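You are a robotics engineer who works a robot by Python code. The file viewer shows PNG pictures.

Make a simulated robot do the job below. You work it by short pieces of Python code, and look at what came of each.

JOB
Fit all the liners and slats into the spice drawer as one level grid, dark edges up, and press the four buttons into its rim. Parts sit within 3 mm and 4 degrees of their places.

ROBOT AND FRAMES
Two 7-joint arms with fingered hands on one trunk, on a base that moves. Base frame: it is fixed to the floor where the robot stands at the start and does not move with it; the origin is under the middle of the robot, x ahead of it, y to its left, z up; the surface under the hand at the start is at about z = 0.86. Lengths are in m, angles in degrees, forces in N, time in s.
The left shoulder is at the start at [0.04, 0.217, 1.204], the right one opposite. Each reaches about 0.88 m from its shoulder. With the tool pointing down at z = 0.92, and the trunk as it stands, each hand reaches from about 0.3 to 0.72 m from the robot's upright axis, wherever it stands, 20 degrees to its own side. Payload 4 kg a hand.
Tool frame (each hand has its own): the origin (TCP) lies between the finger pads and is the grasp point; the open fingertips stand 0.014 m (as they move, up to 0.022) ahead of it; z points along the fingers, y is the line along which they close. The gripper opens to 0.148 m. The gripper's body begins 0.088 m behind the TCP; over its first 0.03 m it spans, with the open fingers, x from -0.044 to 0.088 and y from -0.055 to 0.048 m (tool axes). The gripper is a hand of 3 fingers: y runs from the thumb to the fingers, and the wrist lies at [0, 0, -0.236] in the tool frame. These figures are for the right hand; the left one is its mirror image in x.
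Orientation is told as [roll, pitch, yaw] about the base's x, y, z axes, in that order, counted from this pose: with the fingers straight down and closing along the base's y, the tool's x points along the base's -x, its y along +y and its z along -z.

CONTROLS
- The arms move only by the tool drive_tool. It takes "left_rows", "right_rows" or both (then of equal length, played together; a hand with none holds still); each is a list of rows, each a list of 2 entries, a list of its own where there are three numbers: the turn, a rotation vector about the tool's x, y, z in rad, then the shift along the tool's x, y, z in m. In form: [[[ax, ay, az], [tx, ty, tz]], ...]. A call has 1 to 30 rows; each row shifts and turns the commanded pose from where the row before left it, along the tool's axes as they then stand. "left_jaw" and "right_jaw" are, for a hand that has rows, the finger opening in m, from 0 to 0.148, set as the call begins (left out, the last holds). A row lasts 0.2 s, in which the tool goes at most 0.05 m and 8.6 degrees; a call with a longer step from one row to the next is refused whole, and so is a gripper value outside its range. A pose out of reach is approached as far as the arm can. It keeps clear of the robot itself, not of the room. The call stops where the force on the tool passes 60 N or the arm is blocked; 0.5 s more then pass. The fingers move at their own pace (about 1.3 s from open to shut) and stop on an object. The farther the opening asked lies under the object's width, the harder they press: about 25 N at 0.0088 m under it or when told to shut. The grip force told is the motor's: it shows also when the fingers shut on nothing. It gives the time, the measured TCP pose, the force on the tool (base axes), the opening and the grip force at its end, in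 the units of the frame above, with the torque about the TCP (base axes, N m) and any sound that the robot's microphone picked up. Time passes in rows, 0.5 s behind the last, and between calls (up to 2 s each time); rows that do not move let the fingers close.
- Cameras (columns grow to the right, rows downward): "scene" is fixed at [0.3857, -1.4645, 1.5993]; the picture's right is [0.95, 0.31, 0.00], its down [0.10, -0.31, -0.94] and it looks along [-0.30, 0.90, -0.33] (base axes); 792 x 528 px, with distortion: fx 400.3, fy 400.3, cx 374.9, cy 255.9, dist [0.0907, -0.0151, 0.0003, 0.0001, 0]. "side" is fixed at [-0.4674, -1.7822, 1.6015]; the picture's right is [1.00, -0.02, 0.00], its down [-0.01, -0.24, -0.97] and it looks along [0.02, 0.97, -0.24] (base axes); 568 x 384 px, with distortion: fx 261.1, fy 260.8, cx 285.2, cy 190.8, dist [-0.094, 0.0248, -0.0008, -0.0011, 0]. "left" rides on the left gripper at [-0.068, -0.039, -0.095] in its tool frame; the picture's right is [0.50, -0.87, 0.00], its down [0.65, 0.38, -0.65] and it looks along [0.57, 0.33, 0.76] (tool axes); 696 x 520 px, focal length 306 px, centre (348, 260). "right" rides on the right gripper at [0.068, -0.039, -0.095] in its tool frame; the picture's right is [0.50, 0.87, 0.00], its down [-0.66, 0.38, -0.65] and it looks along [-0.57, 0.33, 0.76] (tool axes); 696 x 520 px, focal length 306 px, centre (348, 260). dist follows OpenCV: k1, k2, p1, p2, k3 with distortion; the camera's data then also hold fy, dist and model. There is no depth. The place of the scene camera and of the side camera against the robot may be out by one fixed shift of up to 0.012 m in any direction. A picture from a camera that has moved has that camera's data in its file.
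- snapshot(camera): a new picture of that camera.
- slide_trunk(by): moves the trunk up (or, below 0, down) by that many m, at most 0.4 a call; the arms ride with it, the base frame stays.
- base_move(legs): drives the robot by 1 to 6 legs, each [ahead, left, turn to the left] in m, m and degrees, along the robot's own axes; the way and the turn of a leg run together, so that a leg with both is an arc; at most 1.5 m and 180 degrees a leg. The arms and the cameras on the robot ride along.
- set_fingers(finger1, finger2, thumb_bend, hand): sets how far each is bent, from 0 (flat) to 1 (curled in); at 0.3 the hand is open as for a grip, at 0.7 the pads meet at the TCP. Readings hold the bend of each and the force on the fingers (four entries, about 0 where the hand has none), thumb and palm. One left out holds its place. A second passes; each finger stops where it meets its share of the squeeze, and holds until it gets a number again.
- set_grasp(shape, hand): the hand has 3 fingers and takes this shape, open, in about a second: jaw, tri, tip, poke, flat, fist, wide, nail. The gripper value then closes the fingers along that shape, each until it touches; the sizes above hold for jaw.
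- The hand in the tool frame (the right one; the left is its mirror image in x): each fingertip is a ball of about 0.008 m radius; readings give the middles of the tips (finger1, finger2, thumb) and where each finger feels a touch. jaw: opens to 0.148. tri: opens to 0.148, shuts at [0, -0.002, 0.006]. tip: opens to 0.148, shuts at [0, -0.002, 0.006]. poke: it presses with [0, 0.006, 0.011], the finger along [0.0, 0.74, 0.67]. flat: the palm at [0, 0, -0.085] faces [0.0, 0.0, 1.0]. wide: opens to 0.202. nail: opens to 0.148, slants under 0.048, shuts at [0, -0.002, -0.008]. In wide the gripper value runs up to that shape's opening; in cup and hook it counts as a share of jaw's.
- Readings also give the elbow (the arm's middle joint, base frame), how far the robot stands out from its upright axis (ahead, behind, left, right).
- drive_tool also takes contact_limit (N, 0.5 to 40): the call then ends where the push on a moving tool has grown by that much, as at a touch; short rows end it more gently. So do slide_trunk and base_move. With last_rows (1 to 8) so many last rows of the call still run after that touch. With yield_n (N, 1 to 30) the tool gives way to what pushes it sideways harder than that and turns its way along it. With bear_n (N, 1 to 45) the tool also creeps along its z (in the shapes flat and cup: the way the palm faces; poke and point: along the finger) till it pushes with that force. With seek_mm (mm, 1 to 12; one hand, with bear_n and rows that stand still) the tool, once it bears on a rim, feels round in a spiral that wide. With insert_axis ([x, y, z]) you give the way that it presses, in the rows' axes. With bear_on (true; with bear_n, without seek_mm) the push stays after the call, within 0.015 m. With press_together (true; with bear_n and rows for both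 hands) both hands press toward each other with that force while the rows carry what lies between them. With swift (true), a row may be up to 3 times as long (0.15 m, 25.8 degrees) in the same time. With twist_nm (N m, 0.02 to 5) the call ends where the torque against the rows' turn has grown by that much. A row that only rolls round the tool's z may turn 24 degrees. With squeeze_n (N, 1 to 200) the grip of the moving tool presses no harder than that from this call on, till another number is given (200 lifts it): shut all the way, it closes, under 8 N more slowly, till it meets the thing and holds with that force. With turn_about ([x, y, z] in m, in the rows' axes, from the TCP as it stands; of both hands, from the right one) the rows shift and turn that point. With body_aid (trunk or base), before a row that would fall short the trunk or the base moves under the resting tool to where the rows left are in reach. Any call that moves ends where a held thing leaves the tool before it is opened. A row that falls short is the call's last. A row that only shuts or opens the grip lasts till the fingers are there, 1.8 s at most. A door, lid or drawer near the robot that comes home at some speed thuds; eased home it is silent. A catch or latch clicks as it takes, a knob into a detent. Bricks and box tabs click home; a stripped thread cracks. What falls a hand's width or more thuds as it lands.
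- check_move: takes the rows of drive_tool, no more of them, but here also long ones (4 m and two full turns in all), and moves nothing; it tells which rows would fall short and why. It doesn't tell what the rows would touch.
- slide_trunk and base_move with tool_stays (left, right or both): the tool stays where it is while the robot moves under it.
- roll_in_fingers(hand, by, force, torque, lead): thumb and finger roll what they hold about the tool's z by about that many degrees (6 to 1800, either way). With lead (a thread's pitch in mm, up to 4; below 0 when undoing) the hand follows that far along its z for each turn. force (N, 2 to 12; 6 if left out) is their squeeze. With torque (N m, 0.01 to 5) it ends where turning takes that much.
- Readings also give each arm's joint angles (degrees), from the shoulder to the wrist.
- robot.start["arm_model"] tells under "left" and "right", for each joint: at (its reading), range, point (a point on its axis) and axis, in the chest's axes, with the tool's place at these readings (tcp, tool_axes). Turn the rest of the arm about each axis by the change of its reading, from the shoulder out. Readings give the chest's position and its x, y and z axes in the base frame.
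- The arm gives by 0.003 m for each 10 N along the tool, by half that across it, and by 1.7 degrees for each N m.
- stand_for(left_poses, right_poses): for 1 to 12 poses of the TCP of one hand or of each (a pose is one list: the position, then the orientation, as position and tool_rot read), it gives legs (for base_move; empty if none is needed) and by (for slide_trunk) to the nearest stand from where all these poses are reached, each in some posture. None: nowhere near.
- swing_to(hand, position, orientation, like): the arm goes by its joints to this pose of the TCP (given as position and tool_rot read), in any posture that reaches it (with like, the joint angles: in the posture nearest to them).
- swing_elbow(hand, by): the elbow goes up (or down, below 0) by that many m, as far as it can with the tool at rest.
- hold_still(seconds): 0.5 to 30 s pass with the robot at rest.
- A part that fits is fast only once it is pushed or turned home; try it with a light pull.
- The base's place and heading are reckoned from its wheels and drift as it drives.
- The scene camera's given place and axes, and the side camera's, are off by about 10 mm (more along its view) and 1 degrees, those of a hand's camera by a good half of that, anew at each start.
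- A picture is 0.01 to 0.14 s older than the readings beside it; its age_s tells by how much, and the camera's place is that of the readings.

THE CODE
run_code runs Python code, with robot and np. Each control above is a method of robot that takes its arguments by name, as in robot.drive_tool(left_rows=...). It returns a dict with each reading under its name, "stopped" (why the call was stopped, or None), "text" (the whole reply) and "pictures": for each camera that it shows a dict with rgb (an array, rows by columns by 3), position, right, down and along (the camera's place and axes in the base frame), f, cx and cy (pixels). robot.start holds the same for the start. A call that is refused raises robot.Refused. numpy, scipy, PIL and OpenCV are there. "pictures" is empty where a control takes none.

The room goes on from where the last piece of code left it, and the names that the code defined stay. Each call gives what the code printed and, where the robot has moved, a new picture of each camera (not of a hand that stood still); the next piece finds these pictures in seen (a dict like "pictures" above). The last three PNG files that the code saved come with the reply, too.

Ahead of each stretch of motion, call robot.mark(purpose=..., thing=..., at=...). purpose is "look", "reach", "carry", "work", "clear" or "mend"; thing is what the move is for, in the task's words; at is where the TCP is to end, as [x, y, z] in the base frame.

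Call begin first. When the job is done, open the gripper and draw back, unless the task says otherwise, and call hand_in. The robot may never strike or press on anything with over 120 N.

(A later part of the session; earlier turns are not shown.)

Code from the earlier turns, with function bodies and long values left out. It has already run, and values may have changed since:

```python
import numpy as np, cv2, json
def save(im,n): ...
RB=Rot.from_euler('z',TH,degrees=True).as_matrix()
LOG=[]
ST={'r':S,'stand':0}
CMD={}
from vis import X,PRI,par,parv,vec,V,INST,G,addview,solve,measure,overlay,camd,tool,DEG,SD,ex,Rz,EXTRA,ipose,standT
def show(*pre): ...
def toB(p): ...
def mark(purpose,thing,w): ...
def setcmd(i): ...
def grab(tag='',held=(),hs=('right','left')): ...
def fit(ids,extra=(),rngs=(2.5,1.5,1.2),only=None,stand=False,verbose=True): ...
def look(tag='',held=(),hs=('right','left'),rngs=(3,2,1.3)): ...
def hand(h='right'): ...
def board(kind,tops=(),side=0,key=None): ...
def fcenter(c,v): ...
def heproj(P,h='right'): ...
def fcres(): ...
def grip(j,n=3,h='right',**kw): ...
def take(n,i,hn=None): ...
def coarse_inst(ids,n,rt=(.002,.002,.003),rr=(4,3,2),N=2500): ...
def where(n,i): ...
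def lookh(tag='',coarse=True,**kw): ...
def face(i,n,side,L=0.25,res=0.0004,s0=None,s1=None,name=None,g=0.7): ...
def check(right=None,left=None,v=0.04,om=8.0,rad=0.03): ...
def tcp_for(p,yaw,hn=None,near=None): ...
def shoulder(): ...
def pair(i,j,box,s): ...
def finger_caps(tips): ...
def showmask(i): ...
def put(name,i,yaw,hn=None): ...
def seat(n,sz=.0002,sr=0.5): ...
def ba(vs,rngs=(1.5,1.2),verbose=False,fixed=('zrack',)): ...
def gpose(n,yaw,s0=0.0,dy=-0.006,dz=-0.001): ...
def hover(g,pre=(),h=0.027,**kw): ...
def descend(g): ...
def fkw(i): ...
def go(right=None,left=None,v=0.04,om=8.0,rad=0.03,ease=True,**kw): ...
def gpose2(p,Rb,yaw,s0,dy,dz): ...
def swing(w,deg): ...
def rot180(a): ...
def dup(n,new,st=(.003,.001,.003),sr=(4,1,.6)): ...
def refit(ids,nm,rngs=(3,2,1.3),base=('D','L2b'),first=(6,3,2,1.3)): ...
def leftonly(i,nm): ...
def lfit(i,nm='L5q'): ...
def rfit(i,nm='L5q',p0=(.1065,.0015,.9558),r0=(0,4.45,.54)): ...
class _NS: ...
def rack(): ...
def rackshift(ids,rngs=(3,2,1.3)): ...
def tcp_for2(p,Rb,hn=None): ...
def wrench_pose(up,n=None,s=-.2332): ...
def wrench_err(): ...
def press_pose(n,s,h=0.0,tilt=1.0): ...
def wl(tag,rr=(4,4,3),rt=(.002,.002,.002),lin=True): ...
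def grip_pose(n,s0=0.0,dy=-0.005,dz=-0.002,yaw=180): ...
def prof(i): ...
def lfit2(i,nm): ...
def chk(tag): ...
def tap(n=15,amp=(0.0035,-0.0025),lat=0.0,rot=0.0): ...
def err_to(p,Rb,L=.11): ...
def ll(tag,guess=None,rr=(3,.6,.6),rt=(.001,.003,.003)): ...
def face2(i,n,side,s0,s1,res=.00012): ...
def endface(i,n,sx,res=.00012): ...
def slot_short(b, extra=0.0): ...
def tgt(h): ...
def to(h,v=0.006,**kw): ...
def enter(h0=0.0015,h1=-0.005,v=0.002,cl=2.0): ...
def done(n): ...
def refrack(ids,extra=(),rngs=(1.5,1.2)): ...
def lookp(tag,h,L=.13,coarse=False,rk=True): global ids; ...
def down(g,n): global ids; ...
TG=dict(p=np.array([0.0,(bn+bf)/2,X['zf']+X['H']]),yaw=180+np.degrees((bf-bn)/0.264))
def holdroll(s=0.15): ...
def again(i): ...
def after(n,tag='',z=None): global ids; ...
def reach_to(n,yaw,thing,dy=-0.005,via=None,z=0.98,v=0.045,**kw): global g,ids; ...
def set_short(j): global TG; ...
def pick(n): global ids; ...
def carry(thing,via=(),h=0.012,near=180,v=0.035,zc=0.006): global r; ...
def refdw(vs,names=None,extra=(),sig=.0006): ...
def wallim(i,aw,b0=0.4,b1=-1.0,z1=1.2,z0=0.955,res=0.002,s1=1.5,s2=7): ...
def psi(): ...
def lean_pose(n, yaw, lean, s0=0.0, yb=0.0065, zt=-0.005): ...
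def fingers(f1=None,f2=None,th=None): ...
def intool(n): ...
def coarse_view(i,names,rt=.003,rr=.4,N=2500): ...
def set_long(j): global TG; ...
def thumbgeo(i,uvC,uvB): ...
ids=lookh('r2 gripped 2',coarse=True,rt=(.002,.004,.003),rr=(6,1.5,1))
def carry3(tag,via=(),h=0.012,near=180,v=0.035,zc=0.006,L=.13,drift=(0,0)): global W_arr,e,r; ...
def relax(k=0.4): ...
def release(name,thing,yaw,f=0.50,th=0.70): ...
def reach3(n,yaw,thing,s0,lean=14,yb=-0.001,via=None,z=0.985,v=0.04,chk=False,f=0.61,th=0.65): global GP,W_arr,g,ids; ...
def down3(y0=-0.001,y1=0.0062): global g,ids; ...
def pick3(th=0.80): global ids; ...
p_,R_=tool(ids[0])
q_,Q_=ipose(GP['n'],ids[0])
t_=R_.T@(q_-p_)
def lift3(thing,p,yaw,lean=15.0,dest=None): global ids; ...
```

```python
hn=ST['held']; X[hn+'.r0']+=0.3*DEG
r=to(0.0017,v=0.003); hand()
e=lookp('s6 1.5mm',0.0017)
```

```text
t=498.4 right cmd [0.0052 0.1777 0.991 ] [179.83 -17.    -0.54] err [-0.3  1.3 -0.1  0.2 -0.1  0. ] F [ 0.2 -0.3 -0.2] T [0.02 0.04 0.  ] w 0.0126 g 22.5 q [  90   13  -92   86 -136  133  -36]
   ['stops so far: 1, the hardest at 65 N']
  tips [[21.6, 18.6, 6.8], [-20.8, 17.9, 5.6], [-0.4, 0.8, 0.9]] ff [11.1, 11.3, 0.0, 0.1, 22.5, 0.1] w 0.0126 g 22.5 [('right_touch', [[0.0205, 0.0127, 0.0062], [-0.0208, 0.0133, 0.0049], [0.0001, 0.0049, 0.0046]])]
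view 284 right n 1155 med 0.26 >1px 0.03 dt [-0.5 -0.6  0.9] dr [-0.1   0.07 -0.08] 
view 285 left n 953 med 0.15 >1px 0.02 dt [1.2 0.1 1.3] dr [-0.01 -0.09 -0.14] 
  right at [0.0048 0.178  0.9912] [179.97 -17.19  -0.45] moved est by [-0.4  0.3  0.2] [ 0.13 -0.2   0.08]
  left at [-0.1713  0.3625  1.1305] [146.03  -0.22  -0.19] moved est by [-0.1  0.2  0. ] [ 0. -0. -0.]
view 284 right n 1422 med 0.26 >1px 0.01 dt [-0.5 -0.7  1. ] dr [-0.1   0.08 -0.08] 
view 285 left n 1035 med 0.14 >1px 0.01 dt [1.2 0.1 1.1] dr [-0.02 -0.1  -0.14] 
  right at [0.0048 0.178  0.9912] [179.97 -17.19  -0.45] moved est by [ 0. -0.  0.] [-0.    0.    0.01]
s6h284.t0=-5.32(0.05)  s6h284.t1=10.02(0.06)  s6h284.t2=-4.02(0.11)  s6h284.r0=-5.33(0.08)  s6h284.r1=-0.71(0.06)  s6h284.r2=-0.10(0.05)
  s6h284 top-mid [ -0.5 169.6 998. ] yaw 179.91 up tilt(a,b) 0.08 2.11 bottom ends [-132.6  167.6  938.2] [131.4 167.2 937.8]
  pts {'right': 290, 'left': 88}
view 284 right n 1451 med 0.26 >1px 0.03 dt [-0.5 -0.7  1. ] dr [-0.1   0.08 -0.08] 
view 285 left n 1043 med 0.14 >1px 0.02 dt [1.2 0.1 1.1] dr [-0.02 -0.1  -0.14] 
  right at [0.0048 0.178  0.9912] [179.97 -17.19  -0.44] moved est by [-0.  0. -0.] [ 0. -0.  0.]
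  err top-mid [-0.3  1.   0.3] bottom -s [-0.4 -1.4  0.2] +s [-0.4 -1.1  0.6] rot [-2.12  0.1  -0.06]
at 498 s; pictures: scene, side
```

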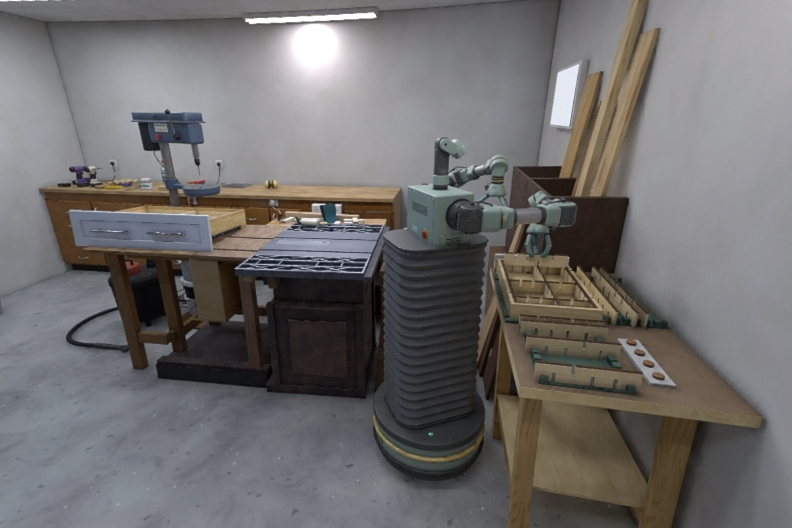

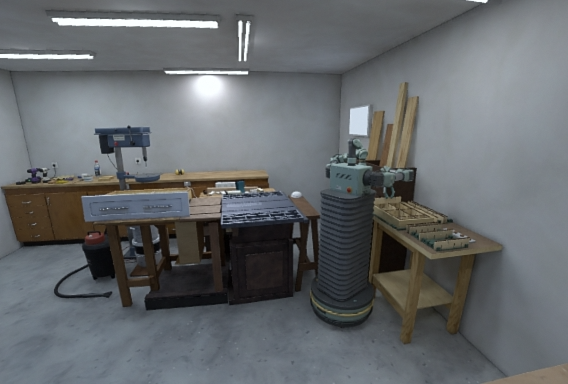

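```python
print([(l['time_s'],l['right_bend'],l['right_gripper_force']) for l in LOG[-8:]])
r=fingers(th=0.785)
e=lookp('s6 steady',0.0017)
```

```text
[(484.7, [0.5, 0.5, 0.7], 0.0), (485.6, [0.61, 0.61, 0.64], 0.0), (487.6, [0.61, 0.61, 0.64], 0.7), (488.8, [0.59, 0.59, 0.78], 23.1), (490.8, [0.59, 0.59, 0.78], 25.5), (495.8, [0.59, 0.59, 0.79], 22.0), (497.2, [0.59, 0.59, 0.78], 27.3), (498.4, [0.59, 0.59, 0.8], 22.5)]
t=499.3 None bend [0.62, 0.62, 0.7] fingers F [-0.2  0.   1.2] T [-0.05 -0.03  0.  ]
  tips [[22.4, 9.6, 4.9], [-20.7, 9.0, 4.9], [-1.0, -9.6, 7.3]] ff [6.4, 6.0, 0.1, 0.0, 11.9, 0.1] w 0.0147 g 11.9 [('right_touch', [[0.0235, 0.0028, 0.008], [-0.0222, 0.0031, 0.0088], [-0.0003, -0.0049, 0.0065]])]
view 286 right n 989 med 0.39 >1px 0.06 dt [-0.6  0.2  1.1] dr [-0.17  0.24 -0.16] 
view 287 left n 968 med 0.15 >1px 0.02 dt [1.2 0.1 1.2] dr [-0.01 -0.09 -0.14] 
  right at [0.0057 0.1772 0.9912] [179.8  -17.21  -0.34] moved est by [ 0.9 -0.8  0. ] [-0.17 -0.02  0.11]
  left at [-0.1715  0.3623  1.1305] [146.03  -0.22  -0.2 ] moved est by [-0.2 -0.2  0. ] [-0.    0.   -0.01]
view 286 right n 1185 med 0.26 >1px 0.01 dt [-1.6  0.2  1.2] dr [-0.16  0.15 -0.04] 
view 287 left n 992 med 0.15 >1px 0.01 dt [1.2 0.1 1.2] dr [-0.01 -0.09 -0.14] 
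  right at [0.0047 0.1772 0.9913] [179.9  -17.19  -0.46] moved est by [-1.  -0.   0.1] [ 0.1   0.02 -0.12]
s6h286.t0=-5.05(0.06)  s6h286.t1=9.60(0.14)  s6h286.t2=-4.19(0.23)  s6h286.r0=-4.27(0.27)  s6h286.r1=-0.81(0.15)  s6h286.r2=-0.28(0.09)
  s6h286 top-mid [ -0.4 169.3 998.1] yaw 179.66 up tilt(a,b) 0.14 3.18 bottom ends [-132.5  166.7  938.5] [131.5 165.2 937.9]
  pts {'right': 66, 'left': 34}
view 286 right n 1216 med 0.27 >1px 0.03 dt [-1.6  0.2  1.2] dr [-0.16  0.15 -0.04] 
view 287 left n 1008 med 0.16 >1px 0.03 dt [1.3 0.1 1.2] dr [-0.01 -0.08 -0.14] 
  right at [0.0047 0.1772 0.9913] [179.9  -17.19  -0.46] moved est by [-0. -0.  0.] [-0. -0. -0.]
  err top-mid [-0.2  0.7  0.5] bottom -s [-0.3 -3.5  0.4] +s [-0.3 -2.1  0.7] rot [-3.35  0.09 -0.31]
at 499 s; pictures: scene, side
```

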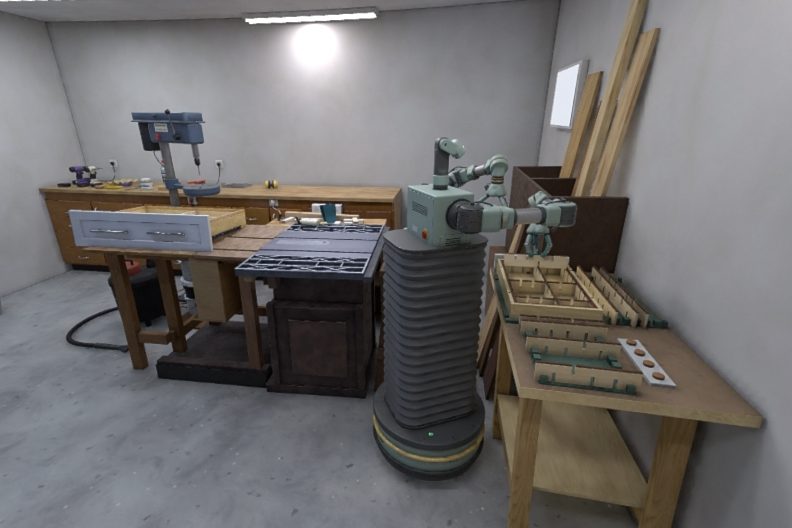

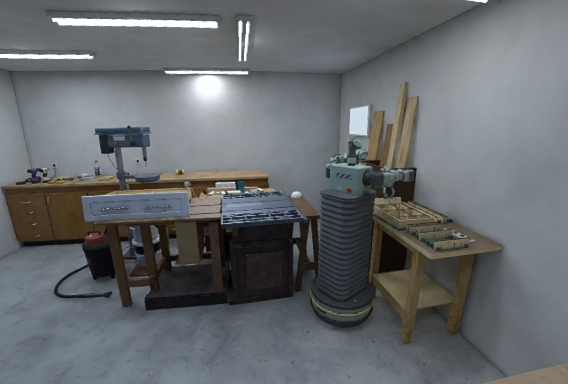

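```python
hn=ST['held']; X[hn+'.t1']=0.0; X[hn+'.r0']=12*DEG
coarse_inst(ids,hn,rt=(.002,.005,.004),rr=(10,1.5,1),N=10000)
for k in range(3): PRI[hn+'.r%d'%k]=(X[hn+'.r%d'%k],3*DEG); PRI[hn+'.t%d'%k]=(X[hn+'.t%d'%k],.003)
fit(ids,extra=[hn],rngs=(3,2,1.3)); show(hn+'.'); where(hn,ids[0]); intool(hn); setcmd(ids[0])
print(ST['r']['text'])
save(overlay(ids[0]),'a.png'); save(overlay(ids[1],(280,200,520,380),6),'b.png')
```

```text
coarse s6h286 [ 0.1 -1.7 -3.6] [ 3.37 -0.37 -0.38] score 0.71
view 286 right n 1361 med 0.25 >1px 0.03 dt [-1.6  0.2  1.2] dr [-0.16  0.16 -0.04] 
view 287 left n 1049 med 0.16 >1px 0.02 dt [1.3 0.1 1.1] dr [-0.02 -0.1  -0.15] 
s6h286.t0=-5.03(0.06)  s6h286.t1=-1.64(0.05)  s6h286.t2=-0.59(0.12)  s6h286.r0=15.77(0.10)  s6h286.r1=-1.07(0.09)  s6h286.r2=-0.67(0.04)
  s6h286 top-mid [ -0.3 178.9 991.4] yaw 179.09 up tilt(a,b) 0.55 22.58 bottom ends [-132.8  157.4  936.7] [131.1 153.2 935.8]
board in tool [-5.  -1.6 -0.6] tips in board frame [[-27.6, 10.3, -6.2], [15.5, 10.2, -6.8], [-4.1, -8.8, -6.9]]
  right at [0.0047 0.1772 0.9913] [179.9  -17.19  -0.45] moved est by [ 0. -0.  0.] [0.   0.   0.01]
time_s: 499.3
left_position: [0.3012, 0.5701, 1.131]
left_tool_rot: [0.1, 0.2, 153.2]
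left_force: [0.4, 0.7, 0.5]
left_mean force: [0.05, -0.14, 0.28]
left_torque: [0.0, -0.04, -0.01]
left_grip_width: 0.2013
left_gripper_force: 0.2
left_shape: wide
left_bend: [0.05, 0.05, 0.0]
left_finger forces: [0.0, 0.0, 0.1, 0.0, 0.1, 0.0]
left_fingertips: [[-0.0953, 0.0555, -0.0126], [0.0953, 0.0551, -0.0124], [-0.0001, -0.1092, -0.0143]]
left_joint angles: [97.5, 38.9, -72.0, 114.7, -126.8, 137.2, 53.7]
left_elbow: [0.0835, 0.7243, 1.2767]
right_position: [0.4985, 0.4096, 0.9914]
right_tool_rot: [17.1, 0.5, -172.7]
right_force: [-0.2, 0.0, 1.2]
right_mean force: [-0.05, 0.21, 0.19]
right_torque: [-0.04, -0.04, 0.0]
right_grip_width: 0.0147
right_gripper_force: 11.9
right_shape: fingers
right_bend: [0.62, 0.62, 0.7]
right_finger forces: [6.4, 6.0, 0.1, 0.0, 11.9, 0.1]
right_fingertips: [[0.0224, 0.0096, 0.0049], [-0.0207, 0.009, 0.0049], [-0.001, -0.0096, 0.0073]]
right_touch: [[0.0235, 0.0028, 0.008], [-0.0222, 0.0031, 0.0088], [-0.0003, -0.0049, 0.0065]]
right_joint angles: [90.0, 13.4, -91.7, 86.2, -135.8, 132.8, -36.2]
right_elbow: [0.5467, 0.2044, 1.228]
trunk travel left (down, up): [-0.399, 0.107]
robot x, y, heading: [0.067, 0.1794, 36.8]
stands out: [0.61, 0.276, 0.496, 0.333]
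chest position: [0.0677, 0.184, 1.2279]
chest axes: [[0.8011, 0.5985, -0.0048], [-0.5985, 0.8011, -0.0008], [0.0033, 0.0035, 1.0]]
stops so far: 1, the hardest at 65 N
at 499 s; pictures: a.png, b.png
```

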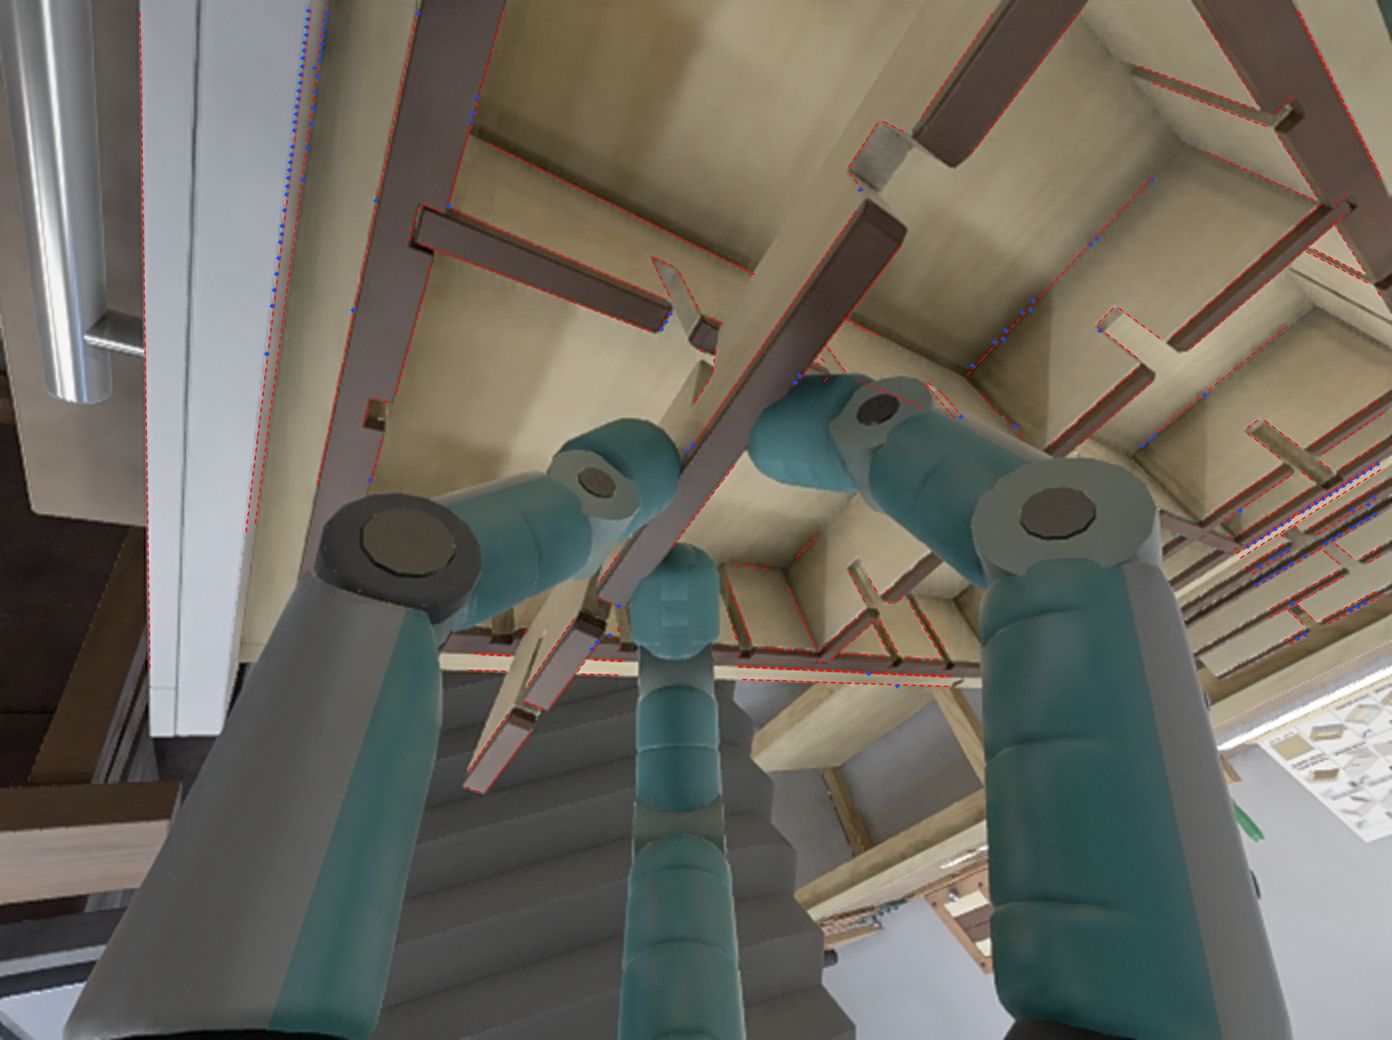

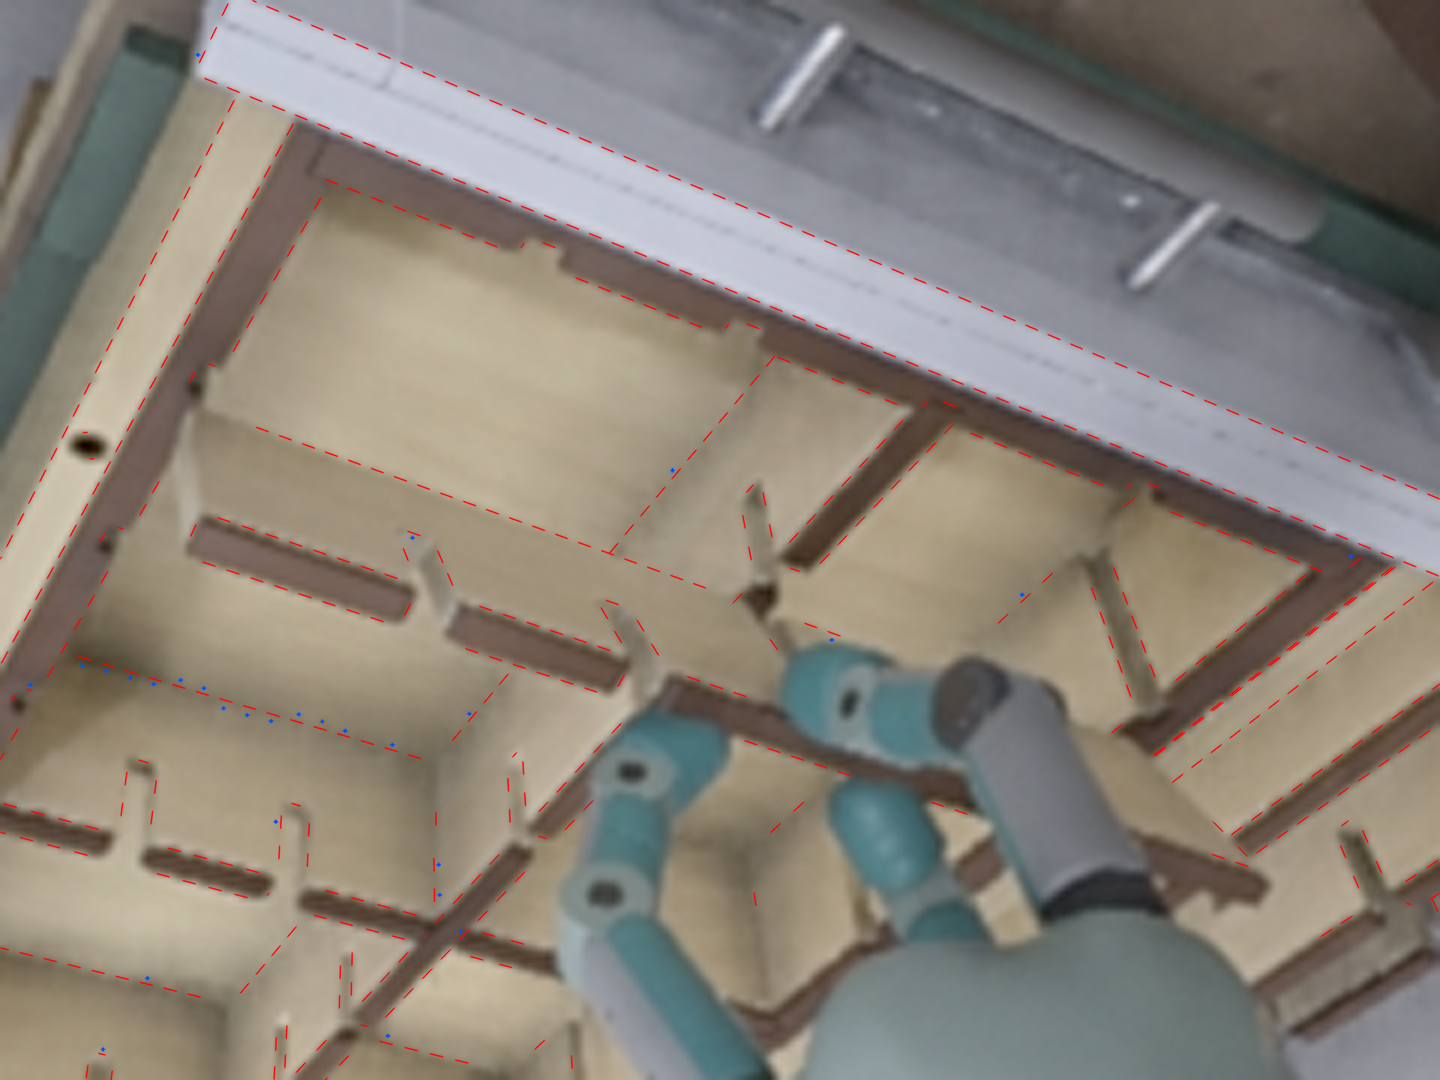

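```python
mark('mend','short slat',tcp_for(tgt(0.005),TG['yaw'])[:3])
hn=ST['held']; X[hn+'.r0']-=3*DEG
w2=tcp_for(tgt(0.005),TG['yaw']); w1=CMD['right'].copy(); w1[2]+=0.009; print(w2)
r=go(right=[w1,w2],v=0.006,om=4,rad=0.004,contact_limit=4,still=1); hand()
ids=lookh('s6 upright',coarse=True,rt=(.002,.003,.003),rr=(8,1.5,1),N=6000); e=err_to(tgt(0.005),Rz(TG['yaw']*DEG),L=.13); intool(ST['held'])
print(ST['r']['right_bend'])
```

```text
[  0.0049   0.167    1.0003 180.5622   3.0305  -0.9302]
t=501.5 right cmd [0.0049 0.167  1.0003] [180.56   3.03  -0.93] err [ 1.1 -0.1 -3.   0.3 -0.2 -0.3] F [ 0.2 -0.2 -0.9] T [-0.01  0.02  0.  ] w 0.0145 g 11.4 q [  82   27  -78  105 -138  121  -26]
   ['stops so far: 1, the hardest at 65 N']
  tips [[22.4, 9.6, 4.9], [-21.6, 7.7, 5.2], [-1.0, -9.6, 7.3]] ff [5.6, 6.1, 0.0, 0.0, 11.7, 0.0] w 0.0145 g 11.4 [('right_touch', [[0.0218, 0.0027, 0.0072], [-0.0206, 0.0031, 0.0079], [-0.0002, -0.0053, 0.0066]])]
view 288 right n 887 med 0.27 >1px 0.03 dt [ 0.6 -0.7  0.9] dr [-0.01 -0.02  0.01] 
view 289 left n 1042 med 0.13 >1px 0.02 dt [ 1.3 -0.1  1.2] dr [-0.01 -0.09 -0.14] 
  right at [0.0057 0.1668 0.9987] [180.65   2.82  -1.15] moved est by [ 0.9 -0.2 -1.7] [ 0.09 -0.21 -0.22]
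  left at [-0.171   0.3619  1.1305] [146.04  -0.21  -0.17] moved est by [ 0.5 -0.4 -0.1] [0.01 0.01 0.03]
  coarse s6h288 [-0.1  0.3 -0.7] [ 1.42 -0.61  0.04] score 0.76
view 288 right n 1058 med 0.24 >1px 0.01 dt [ 0.6 -0.7  0.9] dr [-0.01 -0.02  0.  ] 
view 289 left n 1142 med 0.13 >1px 0.01 dt [ 1.2 -0.1  1.2] dr [-0.01 -0.09 -0.14] 
  right at [0.0057 0.1668 0.9987] [180.65   2.83  -1.16] moved est by [-0. -0.  0.] [-0.01  0.   -0.01]
s6h288.t0=-4.99(0.05)  s6h288.t1=-1.59(0.04)  s6h288.t2=-0.44(0.09)  s6h288.r0=14.36(0.10)  s6h288.r1=-1.53(0.06)  s6h288.r2=-0.63(0.03)
  s6h288 top-mid [  0.7 168.3 999.1] yaw -179.89 up tilt(a,b) 0.21 1.80 bottom ends [-131.5  166.2  939.6] [132.5 166.6 938.6]
  pts {'right': 183, 'left': 108}
  err top-mid [ 0.9 -0.3 -1.8] bottom -s [ 0.7 -1.9 -2.3] +s [ 0.7 -2.5 -1.3] rot [-1.8   0.21  0.14]
board in tool [-5.  -1.6 -0.4] tips in board frame [[-27.6, 10.5, -5.5], [16.4, 8.9, -6.8], [-4.1, -8.6, -7.0]]
[0.62, 0.62, 0.7]
at 501 s; pictures: scene, right, side
```

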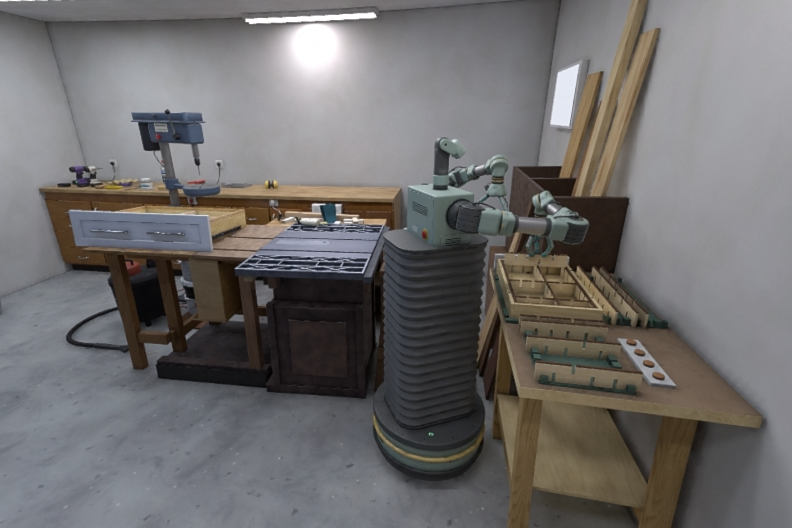

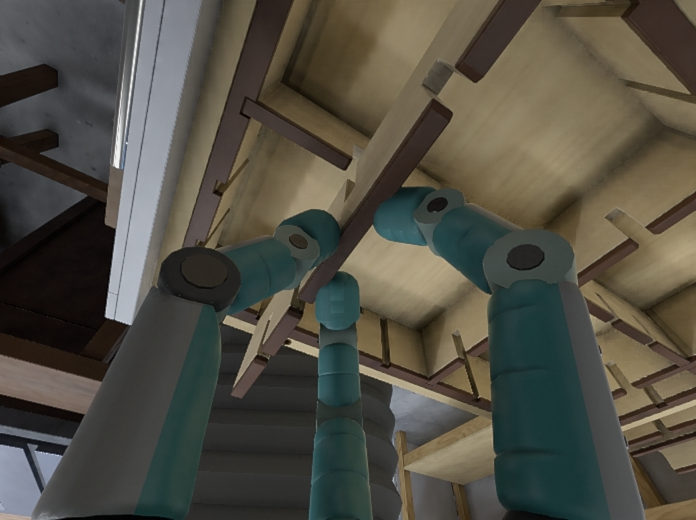

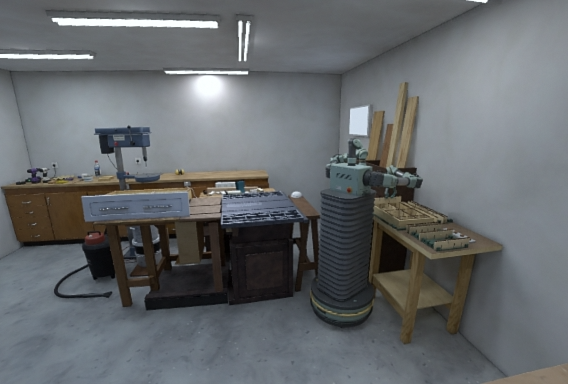

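```python
mark('carry','short slat',tcp_for(tgt(-0.04),TG['yaw'])[:3])
r=to(0.002,v=0.003); hand()
e=lookp('s6 2mm',0.002)
```

```text
t=502.6 right cmd [0.0048 0.1671 0.9975] [180.49   4.63  -1.38] err [-0.9  1.  -1.4  0.1  0.1 -0. ] F [-1.1 -0.  -1.2] T [0.   0.02 0.01] w 0.0145 g 11.4 q [  81   28  -76  107 -139  120  -24]
   ['stops so far: 1, the hardest at 65 N']
  tips [[22.4, 9.6, 4.9], [-21.6, 7.7, 5.2], [-1.0, -9.6, 7.3]] ff [5.6, 6.1, 0.0, 0.0, 11.8, 0.0] w 0.0145 g 11.4 [('right_touch', [[0.022, 0.0032, 0.0068], [-0.0208, 0.0031, 0.0078], [0.0, -0.005, 0.0058]])]
view 290 right n 854 med 0.29 >1px 0.03 dt [ 0.4  0.4 -0.7] dr [-0.09  0.01 -0.03] 
view 291 left n 1033 med 0.14 >1px 0.02 dt [ 1.3 -0.   1.1] dr [-0.01 -0.09 -0.15] 
  right at [0.0036 0.1679 0.997 ] [180.64   4.7   -1.36] moved est by [-1.2  0.8 -0.5] [0.15 0.07 0.02]
  left at [-0.171   0.3617  1.1305] [146.01  -0.2   -0.19] moved est by [-0.  -0.1  0.1] [-0.02  0.01 -0.01]
view 290 right n 1025 med 0.25 >1px 0.02 dt [ 0.4  0.4 -0.7] dr [-0.08 -0.   -0.04] 
view 291 left n 1128 med 0.14 >1px 0.01 dt [ 1.3 -0.   1.2] dr [-0.01 -0.09 -0.15] 
  right at [0.0036 0.1679 0.997 ] [180.63   4.71  -1.37] moved est by [-0. -0.  0.] [-0.    0.01 -0.01]
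s6h290.t0=-5.00(0.05)  s6h290.t1=-1.59(0.04)  s6h290.t2=-0.43(0.09)  s6h290.r0=14.35(0.10)  s6h290.r1=-1.54(0.06)  s6h290.r2=-0.65(0.03)
  s6h290 top-mid [ -1.4 169.4 997.5] yaw -179.90 up tilt(a,b) 0.02 -0.09 bottom ends [-133.4  169.2  937.5] [130.6 169.7 937.4]
  pts {'right': 182, 'left': 103}
view 290 right n 1036 med 0.25 >1px 0.03 dt [ 0.4  0.4 -0.7] dr [-0.08  0.   -0.04] 
view 291 left n 1136 med 0.14 >1px 0.02 dt [ 1.3 -0.   1.2] dr [-0.01 -0.09 -0.15] 
  right at [0.0036 0.1679 0.997 ] [180.63   4.71  -1.37] moved est by [ 0.  0. -0.] [ 0. -0.  0.]
  err top-mid [-1.2  0.8 -0.5] bottom -s [-1.2  1.2 -0.5] +s [-1.2  0.6 -0.4] rot [0.07 0.02 0.13]
at 503 s; pictures: scene, side
```

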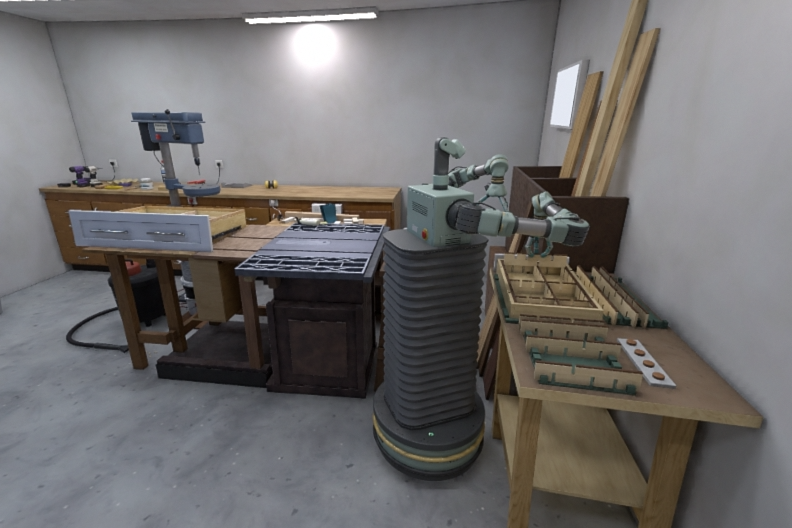

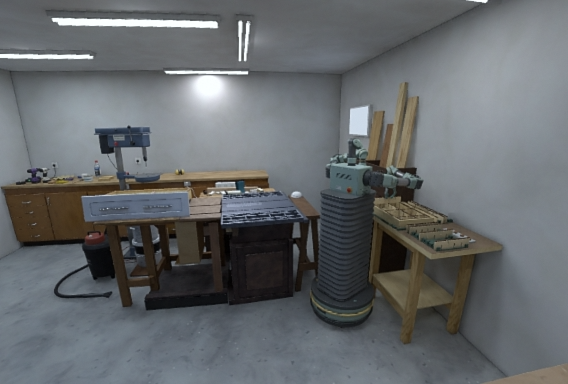

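```python
r=enter(h0=0.0015,h1=-0.004,v=0.0015)
e=lookp('s6 -4mm',-0.004)
```

```text
t=504.4 right cmd [0.0048 0.1671 0.9915] [180.5    4.63  -1.39] err [-0.7  0.2 -0.1  0.1  0.2  0.2] F [ 1.5 -0.1 -0.7] T [ 0.03 -0.02 -0.02] w 0.0145 g 11.9 q [  81   28  -77  107 -139  119  -24]
   ['stops so far: 1, the hardest at 65 N']
view 292 right n 869 med 0.32 >1px 0.06 dt [-0.3 -0.7  0.3] dr [-0.12  0.05 -0.02] 
view 293 left n 1025 med 0.13 >1px 0.02 dt [ 1.3 -0.1  1.1] dr [-0.01 -0.08 -0.14] 
  right at [0.0049 0.1671 0.9916] [180.61   4.69  -1.34] moved est by [0.1 0.1 0.1] [0.11 0.06 0.06]
  left at [-0.171   0.3618  1.1305] [146.02  -0.2   -0.18] moved est by [ 0.   0.1 -0. ] [ 0.01 -0.    0.01]
view 292 right n 1038 med 0.26 >1px 0.02 dt [-0.3 -0.7  0.3] dr [-0.13  0.04 -0.02] 
view 293 left n 1117 med 0.13 >1px 0.01 dt [ 1.3 -0.1  1.2] dr [-0.01 -0.08 -0.14] 
  right at [0.0049 0.1671 0.9915] [180.61   4.68  -1.34] moved est by [ 0. -0. -0.] [-0.   -0.01 -0.  ]
s6h292.t0=-5.01(0.05)  s6h292.t1=-1.61(0.04)  s6h292.t2=-0.42(0.09)  s6h292.r0=14.49(0.10)  s6h292.r1=-1.54(0.06)  s6h292.r2=-0.73(0.03)
  s6h292 top-mid [ -0.1 168.6 992. ] yaw 179.98 up tilt(a,b) 0.06 0.08 bottom ends [-132.1  168.6  932.1] [131.9 168.5 931.8]
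  pts {'right': 182, 'left': 104}
view 292 right n 1052 med 0.26 >1px 0.04 dt [-0.3 -0.7  0.3] dr [-0.13  0.05 -0.02] 
view 293 left n 1129 med 0.13 >1px 0.02 dt [ 1.2 -0.   1.2] dr [-0.01 -0.08 -0.14] 
  right at [0.005  0.1671 0.9915] [180.61   4.68  -1.34] moved est by [ 0. -0.  0.] [0. 0. 0.]
  err top-mid [0.1 0.  0. ] bottom -s [ 0.1  0.  -0.1] +s [ 0.1 -0.1  0.2] rot [-0.08  0.05  0.02]
at 504 s; pictures: scene, right, side
```

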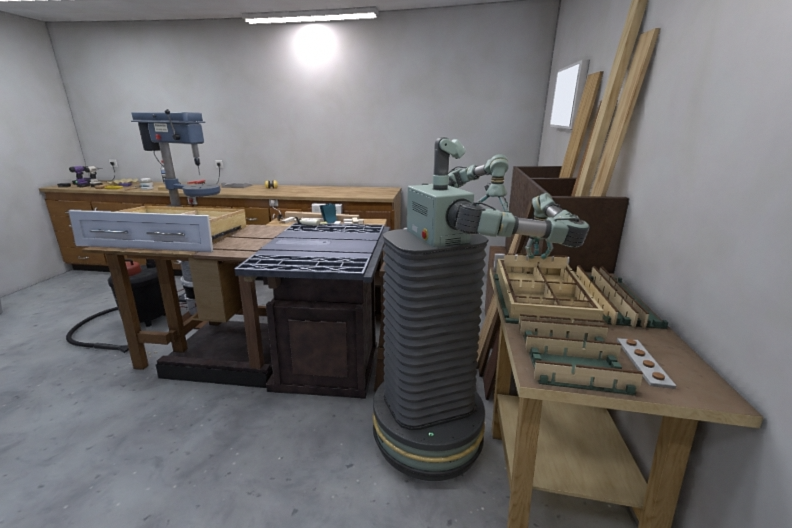

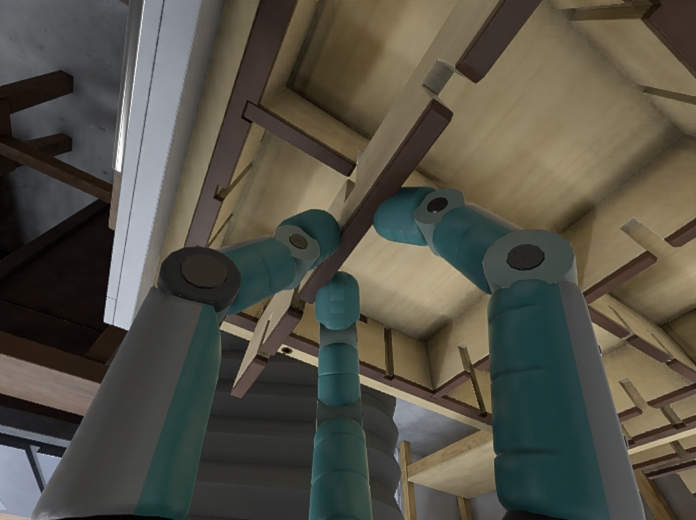

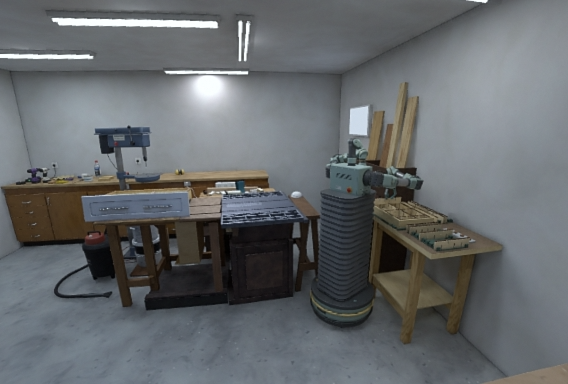

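```python
r=to(-0.041,v=0.005,contact_limit=4); hand()
e=lookp('s6 -41mm',-0.041)
if not r['stopped'] and np.abs(e[:,2]).max()<4: release('s6b','short slat',180,f=0.61,th=0.65)
```

```text
t=506.8 right cmd [0.0048 0.1671 0.9545] [180.59   4.76  -1.39] err [-0.4  0.7  6.8 -0.  -0.1  0.1] F [ 0.7 -1.2 -1.5] T [-0.06 -0.01 -0.04] w 0.0145 g 11.5 q [  77   28  -77  107 -142  118  -24]
  STOP: stopped in row 10 (right hand): the force on the tool changed by as much as was asked; the commanded pose now lies on the row's line, as far along as the tool got
   ['stops so far: 1, the hardest at 65 N', "stopped in row 10 (right hand): the force on the tool changed by as much as was asked; the commanded pose now lies on the row's line, as far along as the tool got"]
  tips [[22.4, 9.6, 4.9], [-21.6, 7.7, 5.2], [-1.0, -9.6, 7.3]] ff [6.2, 6.1, 0.1, 0.0, 11.5, 0.1] w 0.0145 g 11.5 [('right_touch', [[0.0232, 0.0029, 0.0083], [-0.0205, 0.0026, 0.0095], [0.0004, -0.005, 0.0058]])]
view 294 right n 822 med 0.31 >1px 0.12 dt [ 0.6 -1.2  0.7] dr [-0.08 -0.07 -0.02] 
view 295 left n 986 med 0.14 >1px 0.03 dt [1.3 0.1 1.2] dr [-0.01 -0.07 -0.14] 
  right at [0.0046 0.1678 0.962 ] [180.66   4.45  -1.32] moved est by [0.2 0.1 0.7] [ 0.08 -0.15  0.  ]
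  left at [-0.1708  0.3619  1.1305] [146.02  -0.2   -0.14] moved est by [ 0.2  0.  -0. ] [0.   0.   0.04]
view 294 right n 972 med 0.25 >1px 0.03 dt [ 0.6 -1.3  0.8] dr [-0.04 -0.08 -0.04] 
view 295 left n 1072 med 0.15 >1px 0.01 dt [1.3 0.1 1.2] dr [-0.02 -0.08 -0.14] 
  right at [0.0047 0.1677 0.9621] [180.63   4.5   -1.33] moved est by [ 0.  -0.2  0.1] [-0.02  0.04 -0.01]
s6h294.t0=-4.91(0.05)  s6h294.t1=-1.64(0.05)  s6h294.t2=-0.52(0.10)  s6h294.r0=15.27(0.14)  s6h294.r1=-1.73(0.07)  s6h294.r2=-0.74(0.03)
  s6h294 top-mid [ -0.3 169.2 962.7] yaw -179.99 up tilt(a,b) 0.24 1.04 bottom ends [-132.5  168.1  903.2] [131.5 168.2 902.1]
  pts {'right': 174, 'left': 93}
view 294 right n 1013 med 0.27 >1px 0.08 dt [ 0.6 -1.3  0.8] dr [-0.04 -0.07 -0.04] 
view 295 left n 1082 med 0.15 >1px 0.03 dt [1.3 0.2 1.2] dr [-0.01 -0.07 -0.14] 
  right at [0.0047 0.1677 0.9621] [180.63   4.5   -1.33] moved est by [0. 0. 0.] [ 0. -0.  0.]
  err top-mid [-0.1  0.7  7.8] bottom -s [-0.3 -0.3  7.2] +s [-0.3 -0.5  8.3] rot [-1.05  0.25  0.05]
at 507 s; pictures: scene, right, side
```

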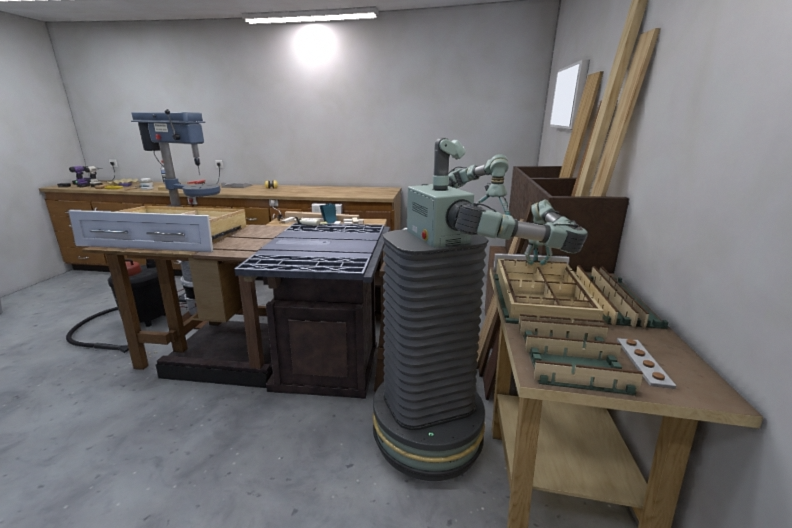

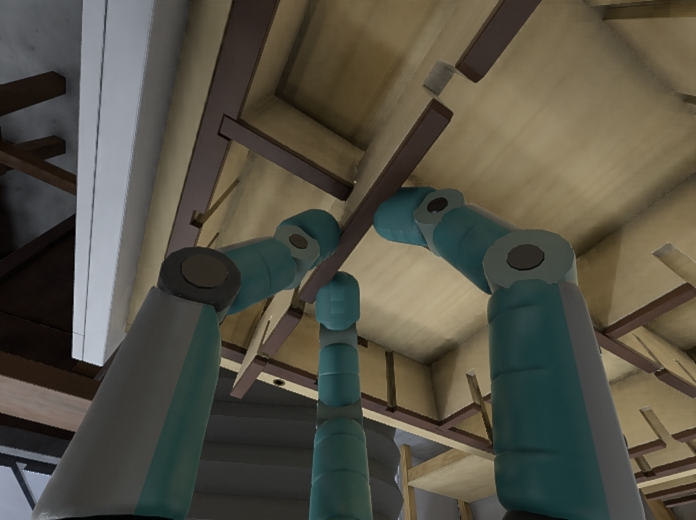

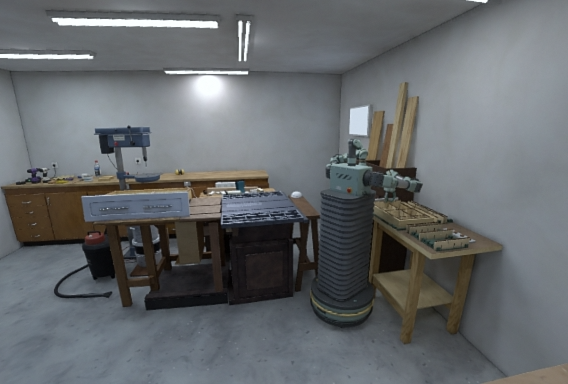

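```python
TG['p'][1]-=0.0003; hn=ST['held']; X[hn+'.r0']-=0.5*DEG
r=to(-0.041,v=0.004,contact_limit=5); hand()
e=lookp('s6 -41mm',-0.041)
if not r['stopped'] and np.abs(e[:,2]).max()<4: release('s6b','short slat',180,f=0.61,th=0.65)
```

```text
t=508.0 right cmd [0.0047 0.1667 0.9544] [180.58   5.04  -1.58] err [ 0.6 -0.  -0.2  0.1  0.3 -0.1] F [-0.7  0.   0.1] T [-0.03 -0.01  0.03] w 0.0144 g 11.5 q [  76   28  -77  107 -142  116  -24]
   ['stops so far: 1, the hardest at 65 N']
  tips [[22.4, 9.6, 4.9], [-21.6, 7.7, 5.2], [-1.0, -9.6, 7.3]] ff [5.7, 6.1, 0.0, 0.0, 11.7, 0.0] w 0.0144 g 11.5 [('right_touch', [[0.0218, 0.0038, 0.0067], [-0.0201, 0.0034, 0.0081], [-0.0001, -0.0044, 0.0064]])]
view 296 right n 867 med 0.34 >1px 0.11 dt [ 0.3 -0.5  0.2] dr [-0.15 -0.06  0.04] 
view 297 left n 985 med 0.14 >1px 0.02 dt [ 1.2 -0.1  1.2] dr [-0.01 -0.09 -0.14] 
  right at [0.0051 0.1664 0.9551] [180.66   5.1   -1.76] moved est by [ 0.3 -0.3  0.7] [ 0.08  0.06 -0.18]
  left at [-0.1711  0.3619  1.1305] [146.03  -0.21  -0.18] moved est by [-0.3  0.1  0. ] [ 0.   -0.   -0.04]
view 296 right n 980 med 0.25 >1px 0.06 dt [ 0.3 -0.6  0.2] dr [-0.13 -0.07  0.03] 
view 297 left n 1067 med 0.14 >1px 0.01 dt [1.2 0.  1.2] dr [-0.01 -0.09 -0.14] 
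  right at [0.0051 0.1663 0.9552] [180.65   5.12  -1.77] moved est by [ 0.  -0.1  0.1] [-0.01  0.02 -0.01]
s6h296.t0=-4.92(0.05)  s6h296.t1=-1.63(0.05)  s6h296.t2=-0.64(0.11)  s6h296.r0=14.58(0.14)  s6h296.r1=-1.90(0.07)  s6h296.r2=-0.68(0.03)
  s6h296 top-mid [  0.1 167.8 955.8] yaw -179.89 up tilt(a,b) -0.02 -0.27 bottom ends [-131.8  167.9  895.8] [132.2 168.4 895.9]
  pts {'right': 178, 'left': 91}
view 296 right n 1053 med 0.29 >1px 0.13 dt [ 0.3 -0.6  0.2] dr [-0.13 -0.07  0.03] 
view 297 left n 1077 med 0.15 >1px 0.02 dt [1.2 0.  1.2] dr [-0.01 -0.09 -0.14] 
  right at [0.0051 0.1663 0.9552] [180.65   5.12  -1.77] moved est by [0. 0. 0.] [ 0. -0.  0.]
  err top-mid [ 0.3 -0.4  0.9] bottom -s [0.4 0.2 1. ] +s [ 0.4 -0.5  0.9] rot [ 0.25 -0.02  0.15]
t=509.3 None bend [0.61, 0.61, 0.65] fingers F [ 0.6 -0.2  0.2] T [ 0.04 -0.04  0.01]
  tips [[22.3, 12.1, 5.0], [-21.3, 11.8, 6.4], [-0.2, -17.1, 6.4]] ff [0.1, 0.1, 0.0, 0.0, 0.1, 0.0] w 0.0214 g 0.0 []
[]
view 298 right n 874 med 0.32 >1px 0.11 dt [ 0.2 -0.4  0.1] dr [-0.18 -0.05  0.04] 
view 299 left n 1010 med 0.15 >1px 0.03 dt [1.3 0.  1.2] dr [-0.01 -0.08 -0.14] 
  right at [0.0049 0.166  0.9549] [180.7    5.07  -1.73] moved est by [-0.2 -0.3 -0.3] [ 0.04 -0.05  0.03]
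  left at [-0.1711  0.3619  1.1306] [146.02  -0.21  -0.17] moved est by [ 0. -0.  0.] [-0.    0.    0.01]
view 298 right n 975 med 0.26 >1px 0.06 dt [ 0.3 -0.5  0.1] dr [-0.16 -0.06  0.02] 
view 299 left n 1076 med 0.15 >1px 0.01 dt [1.3 0.1 1.2] dr [-0.01 -0.08 -0.14] 
  s6b top-mid [ -0.2 168.3 935.2] yaw -179.98 up tilt(a,b) 0.03 1.39 bottom ends [-132.2  166.8  875.3] [131.8 166.8 875.2]
  pts {'right': 161, 'left': 81}
at 509 s; pictures: scene, right, side, a.png, b.png
```

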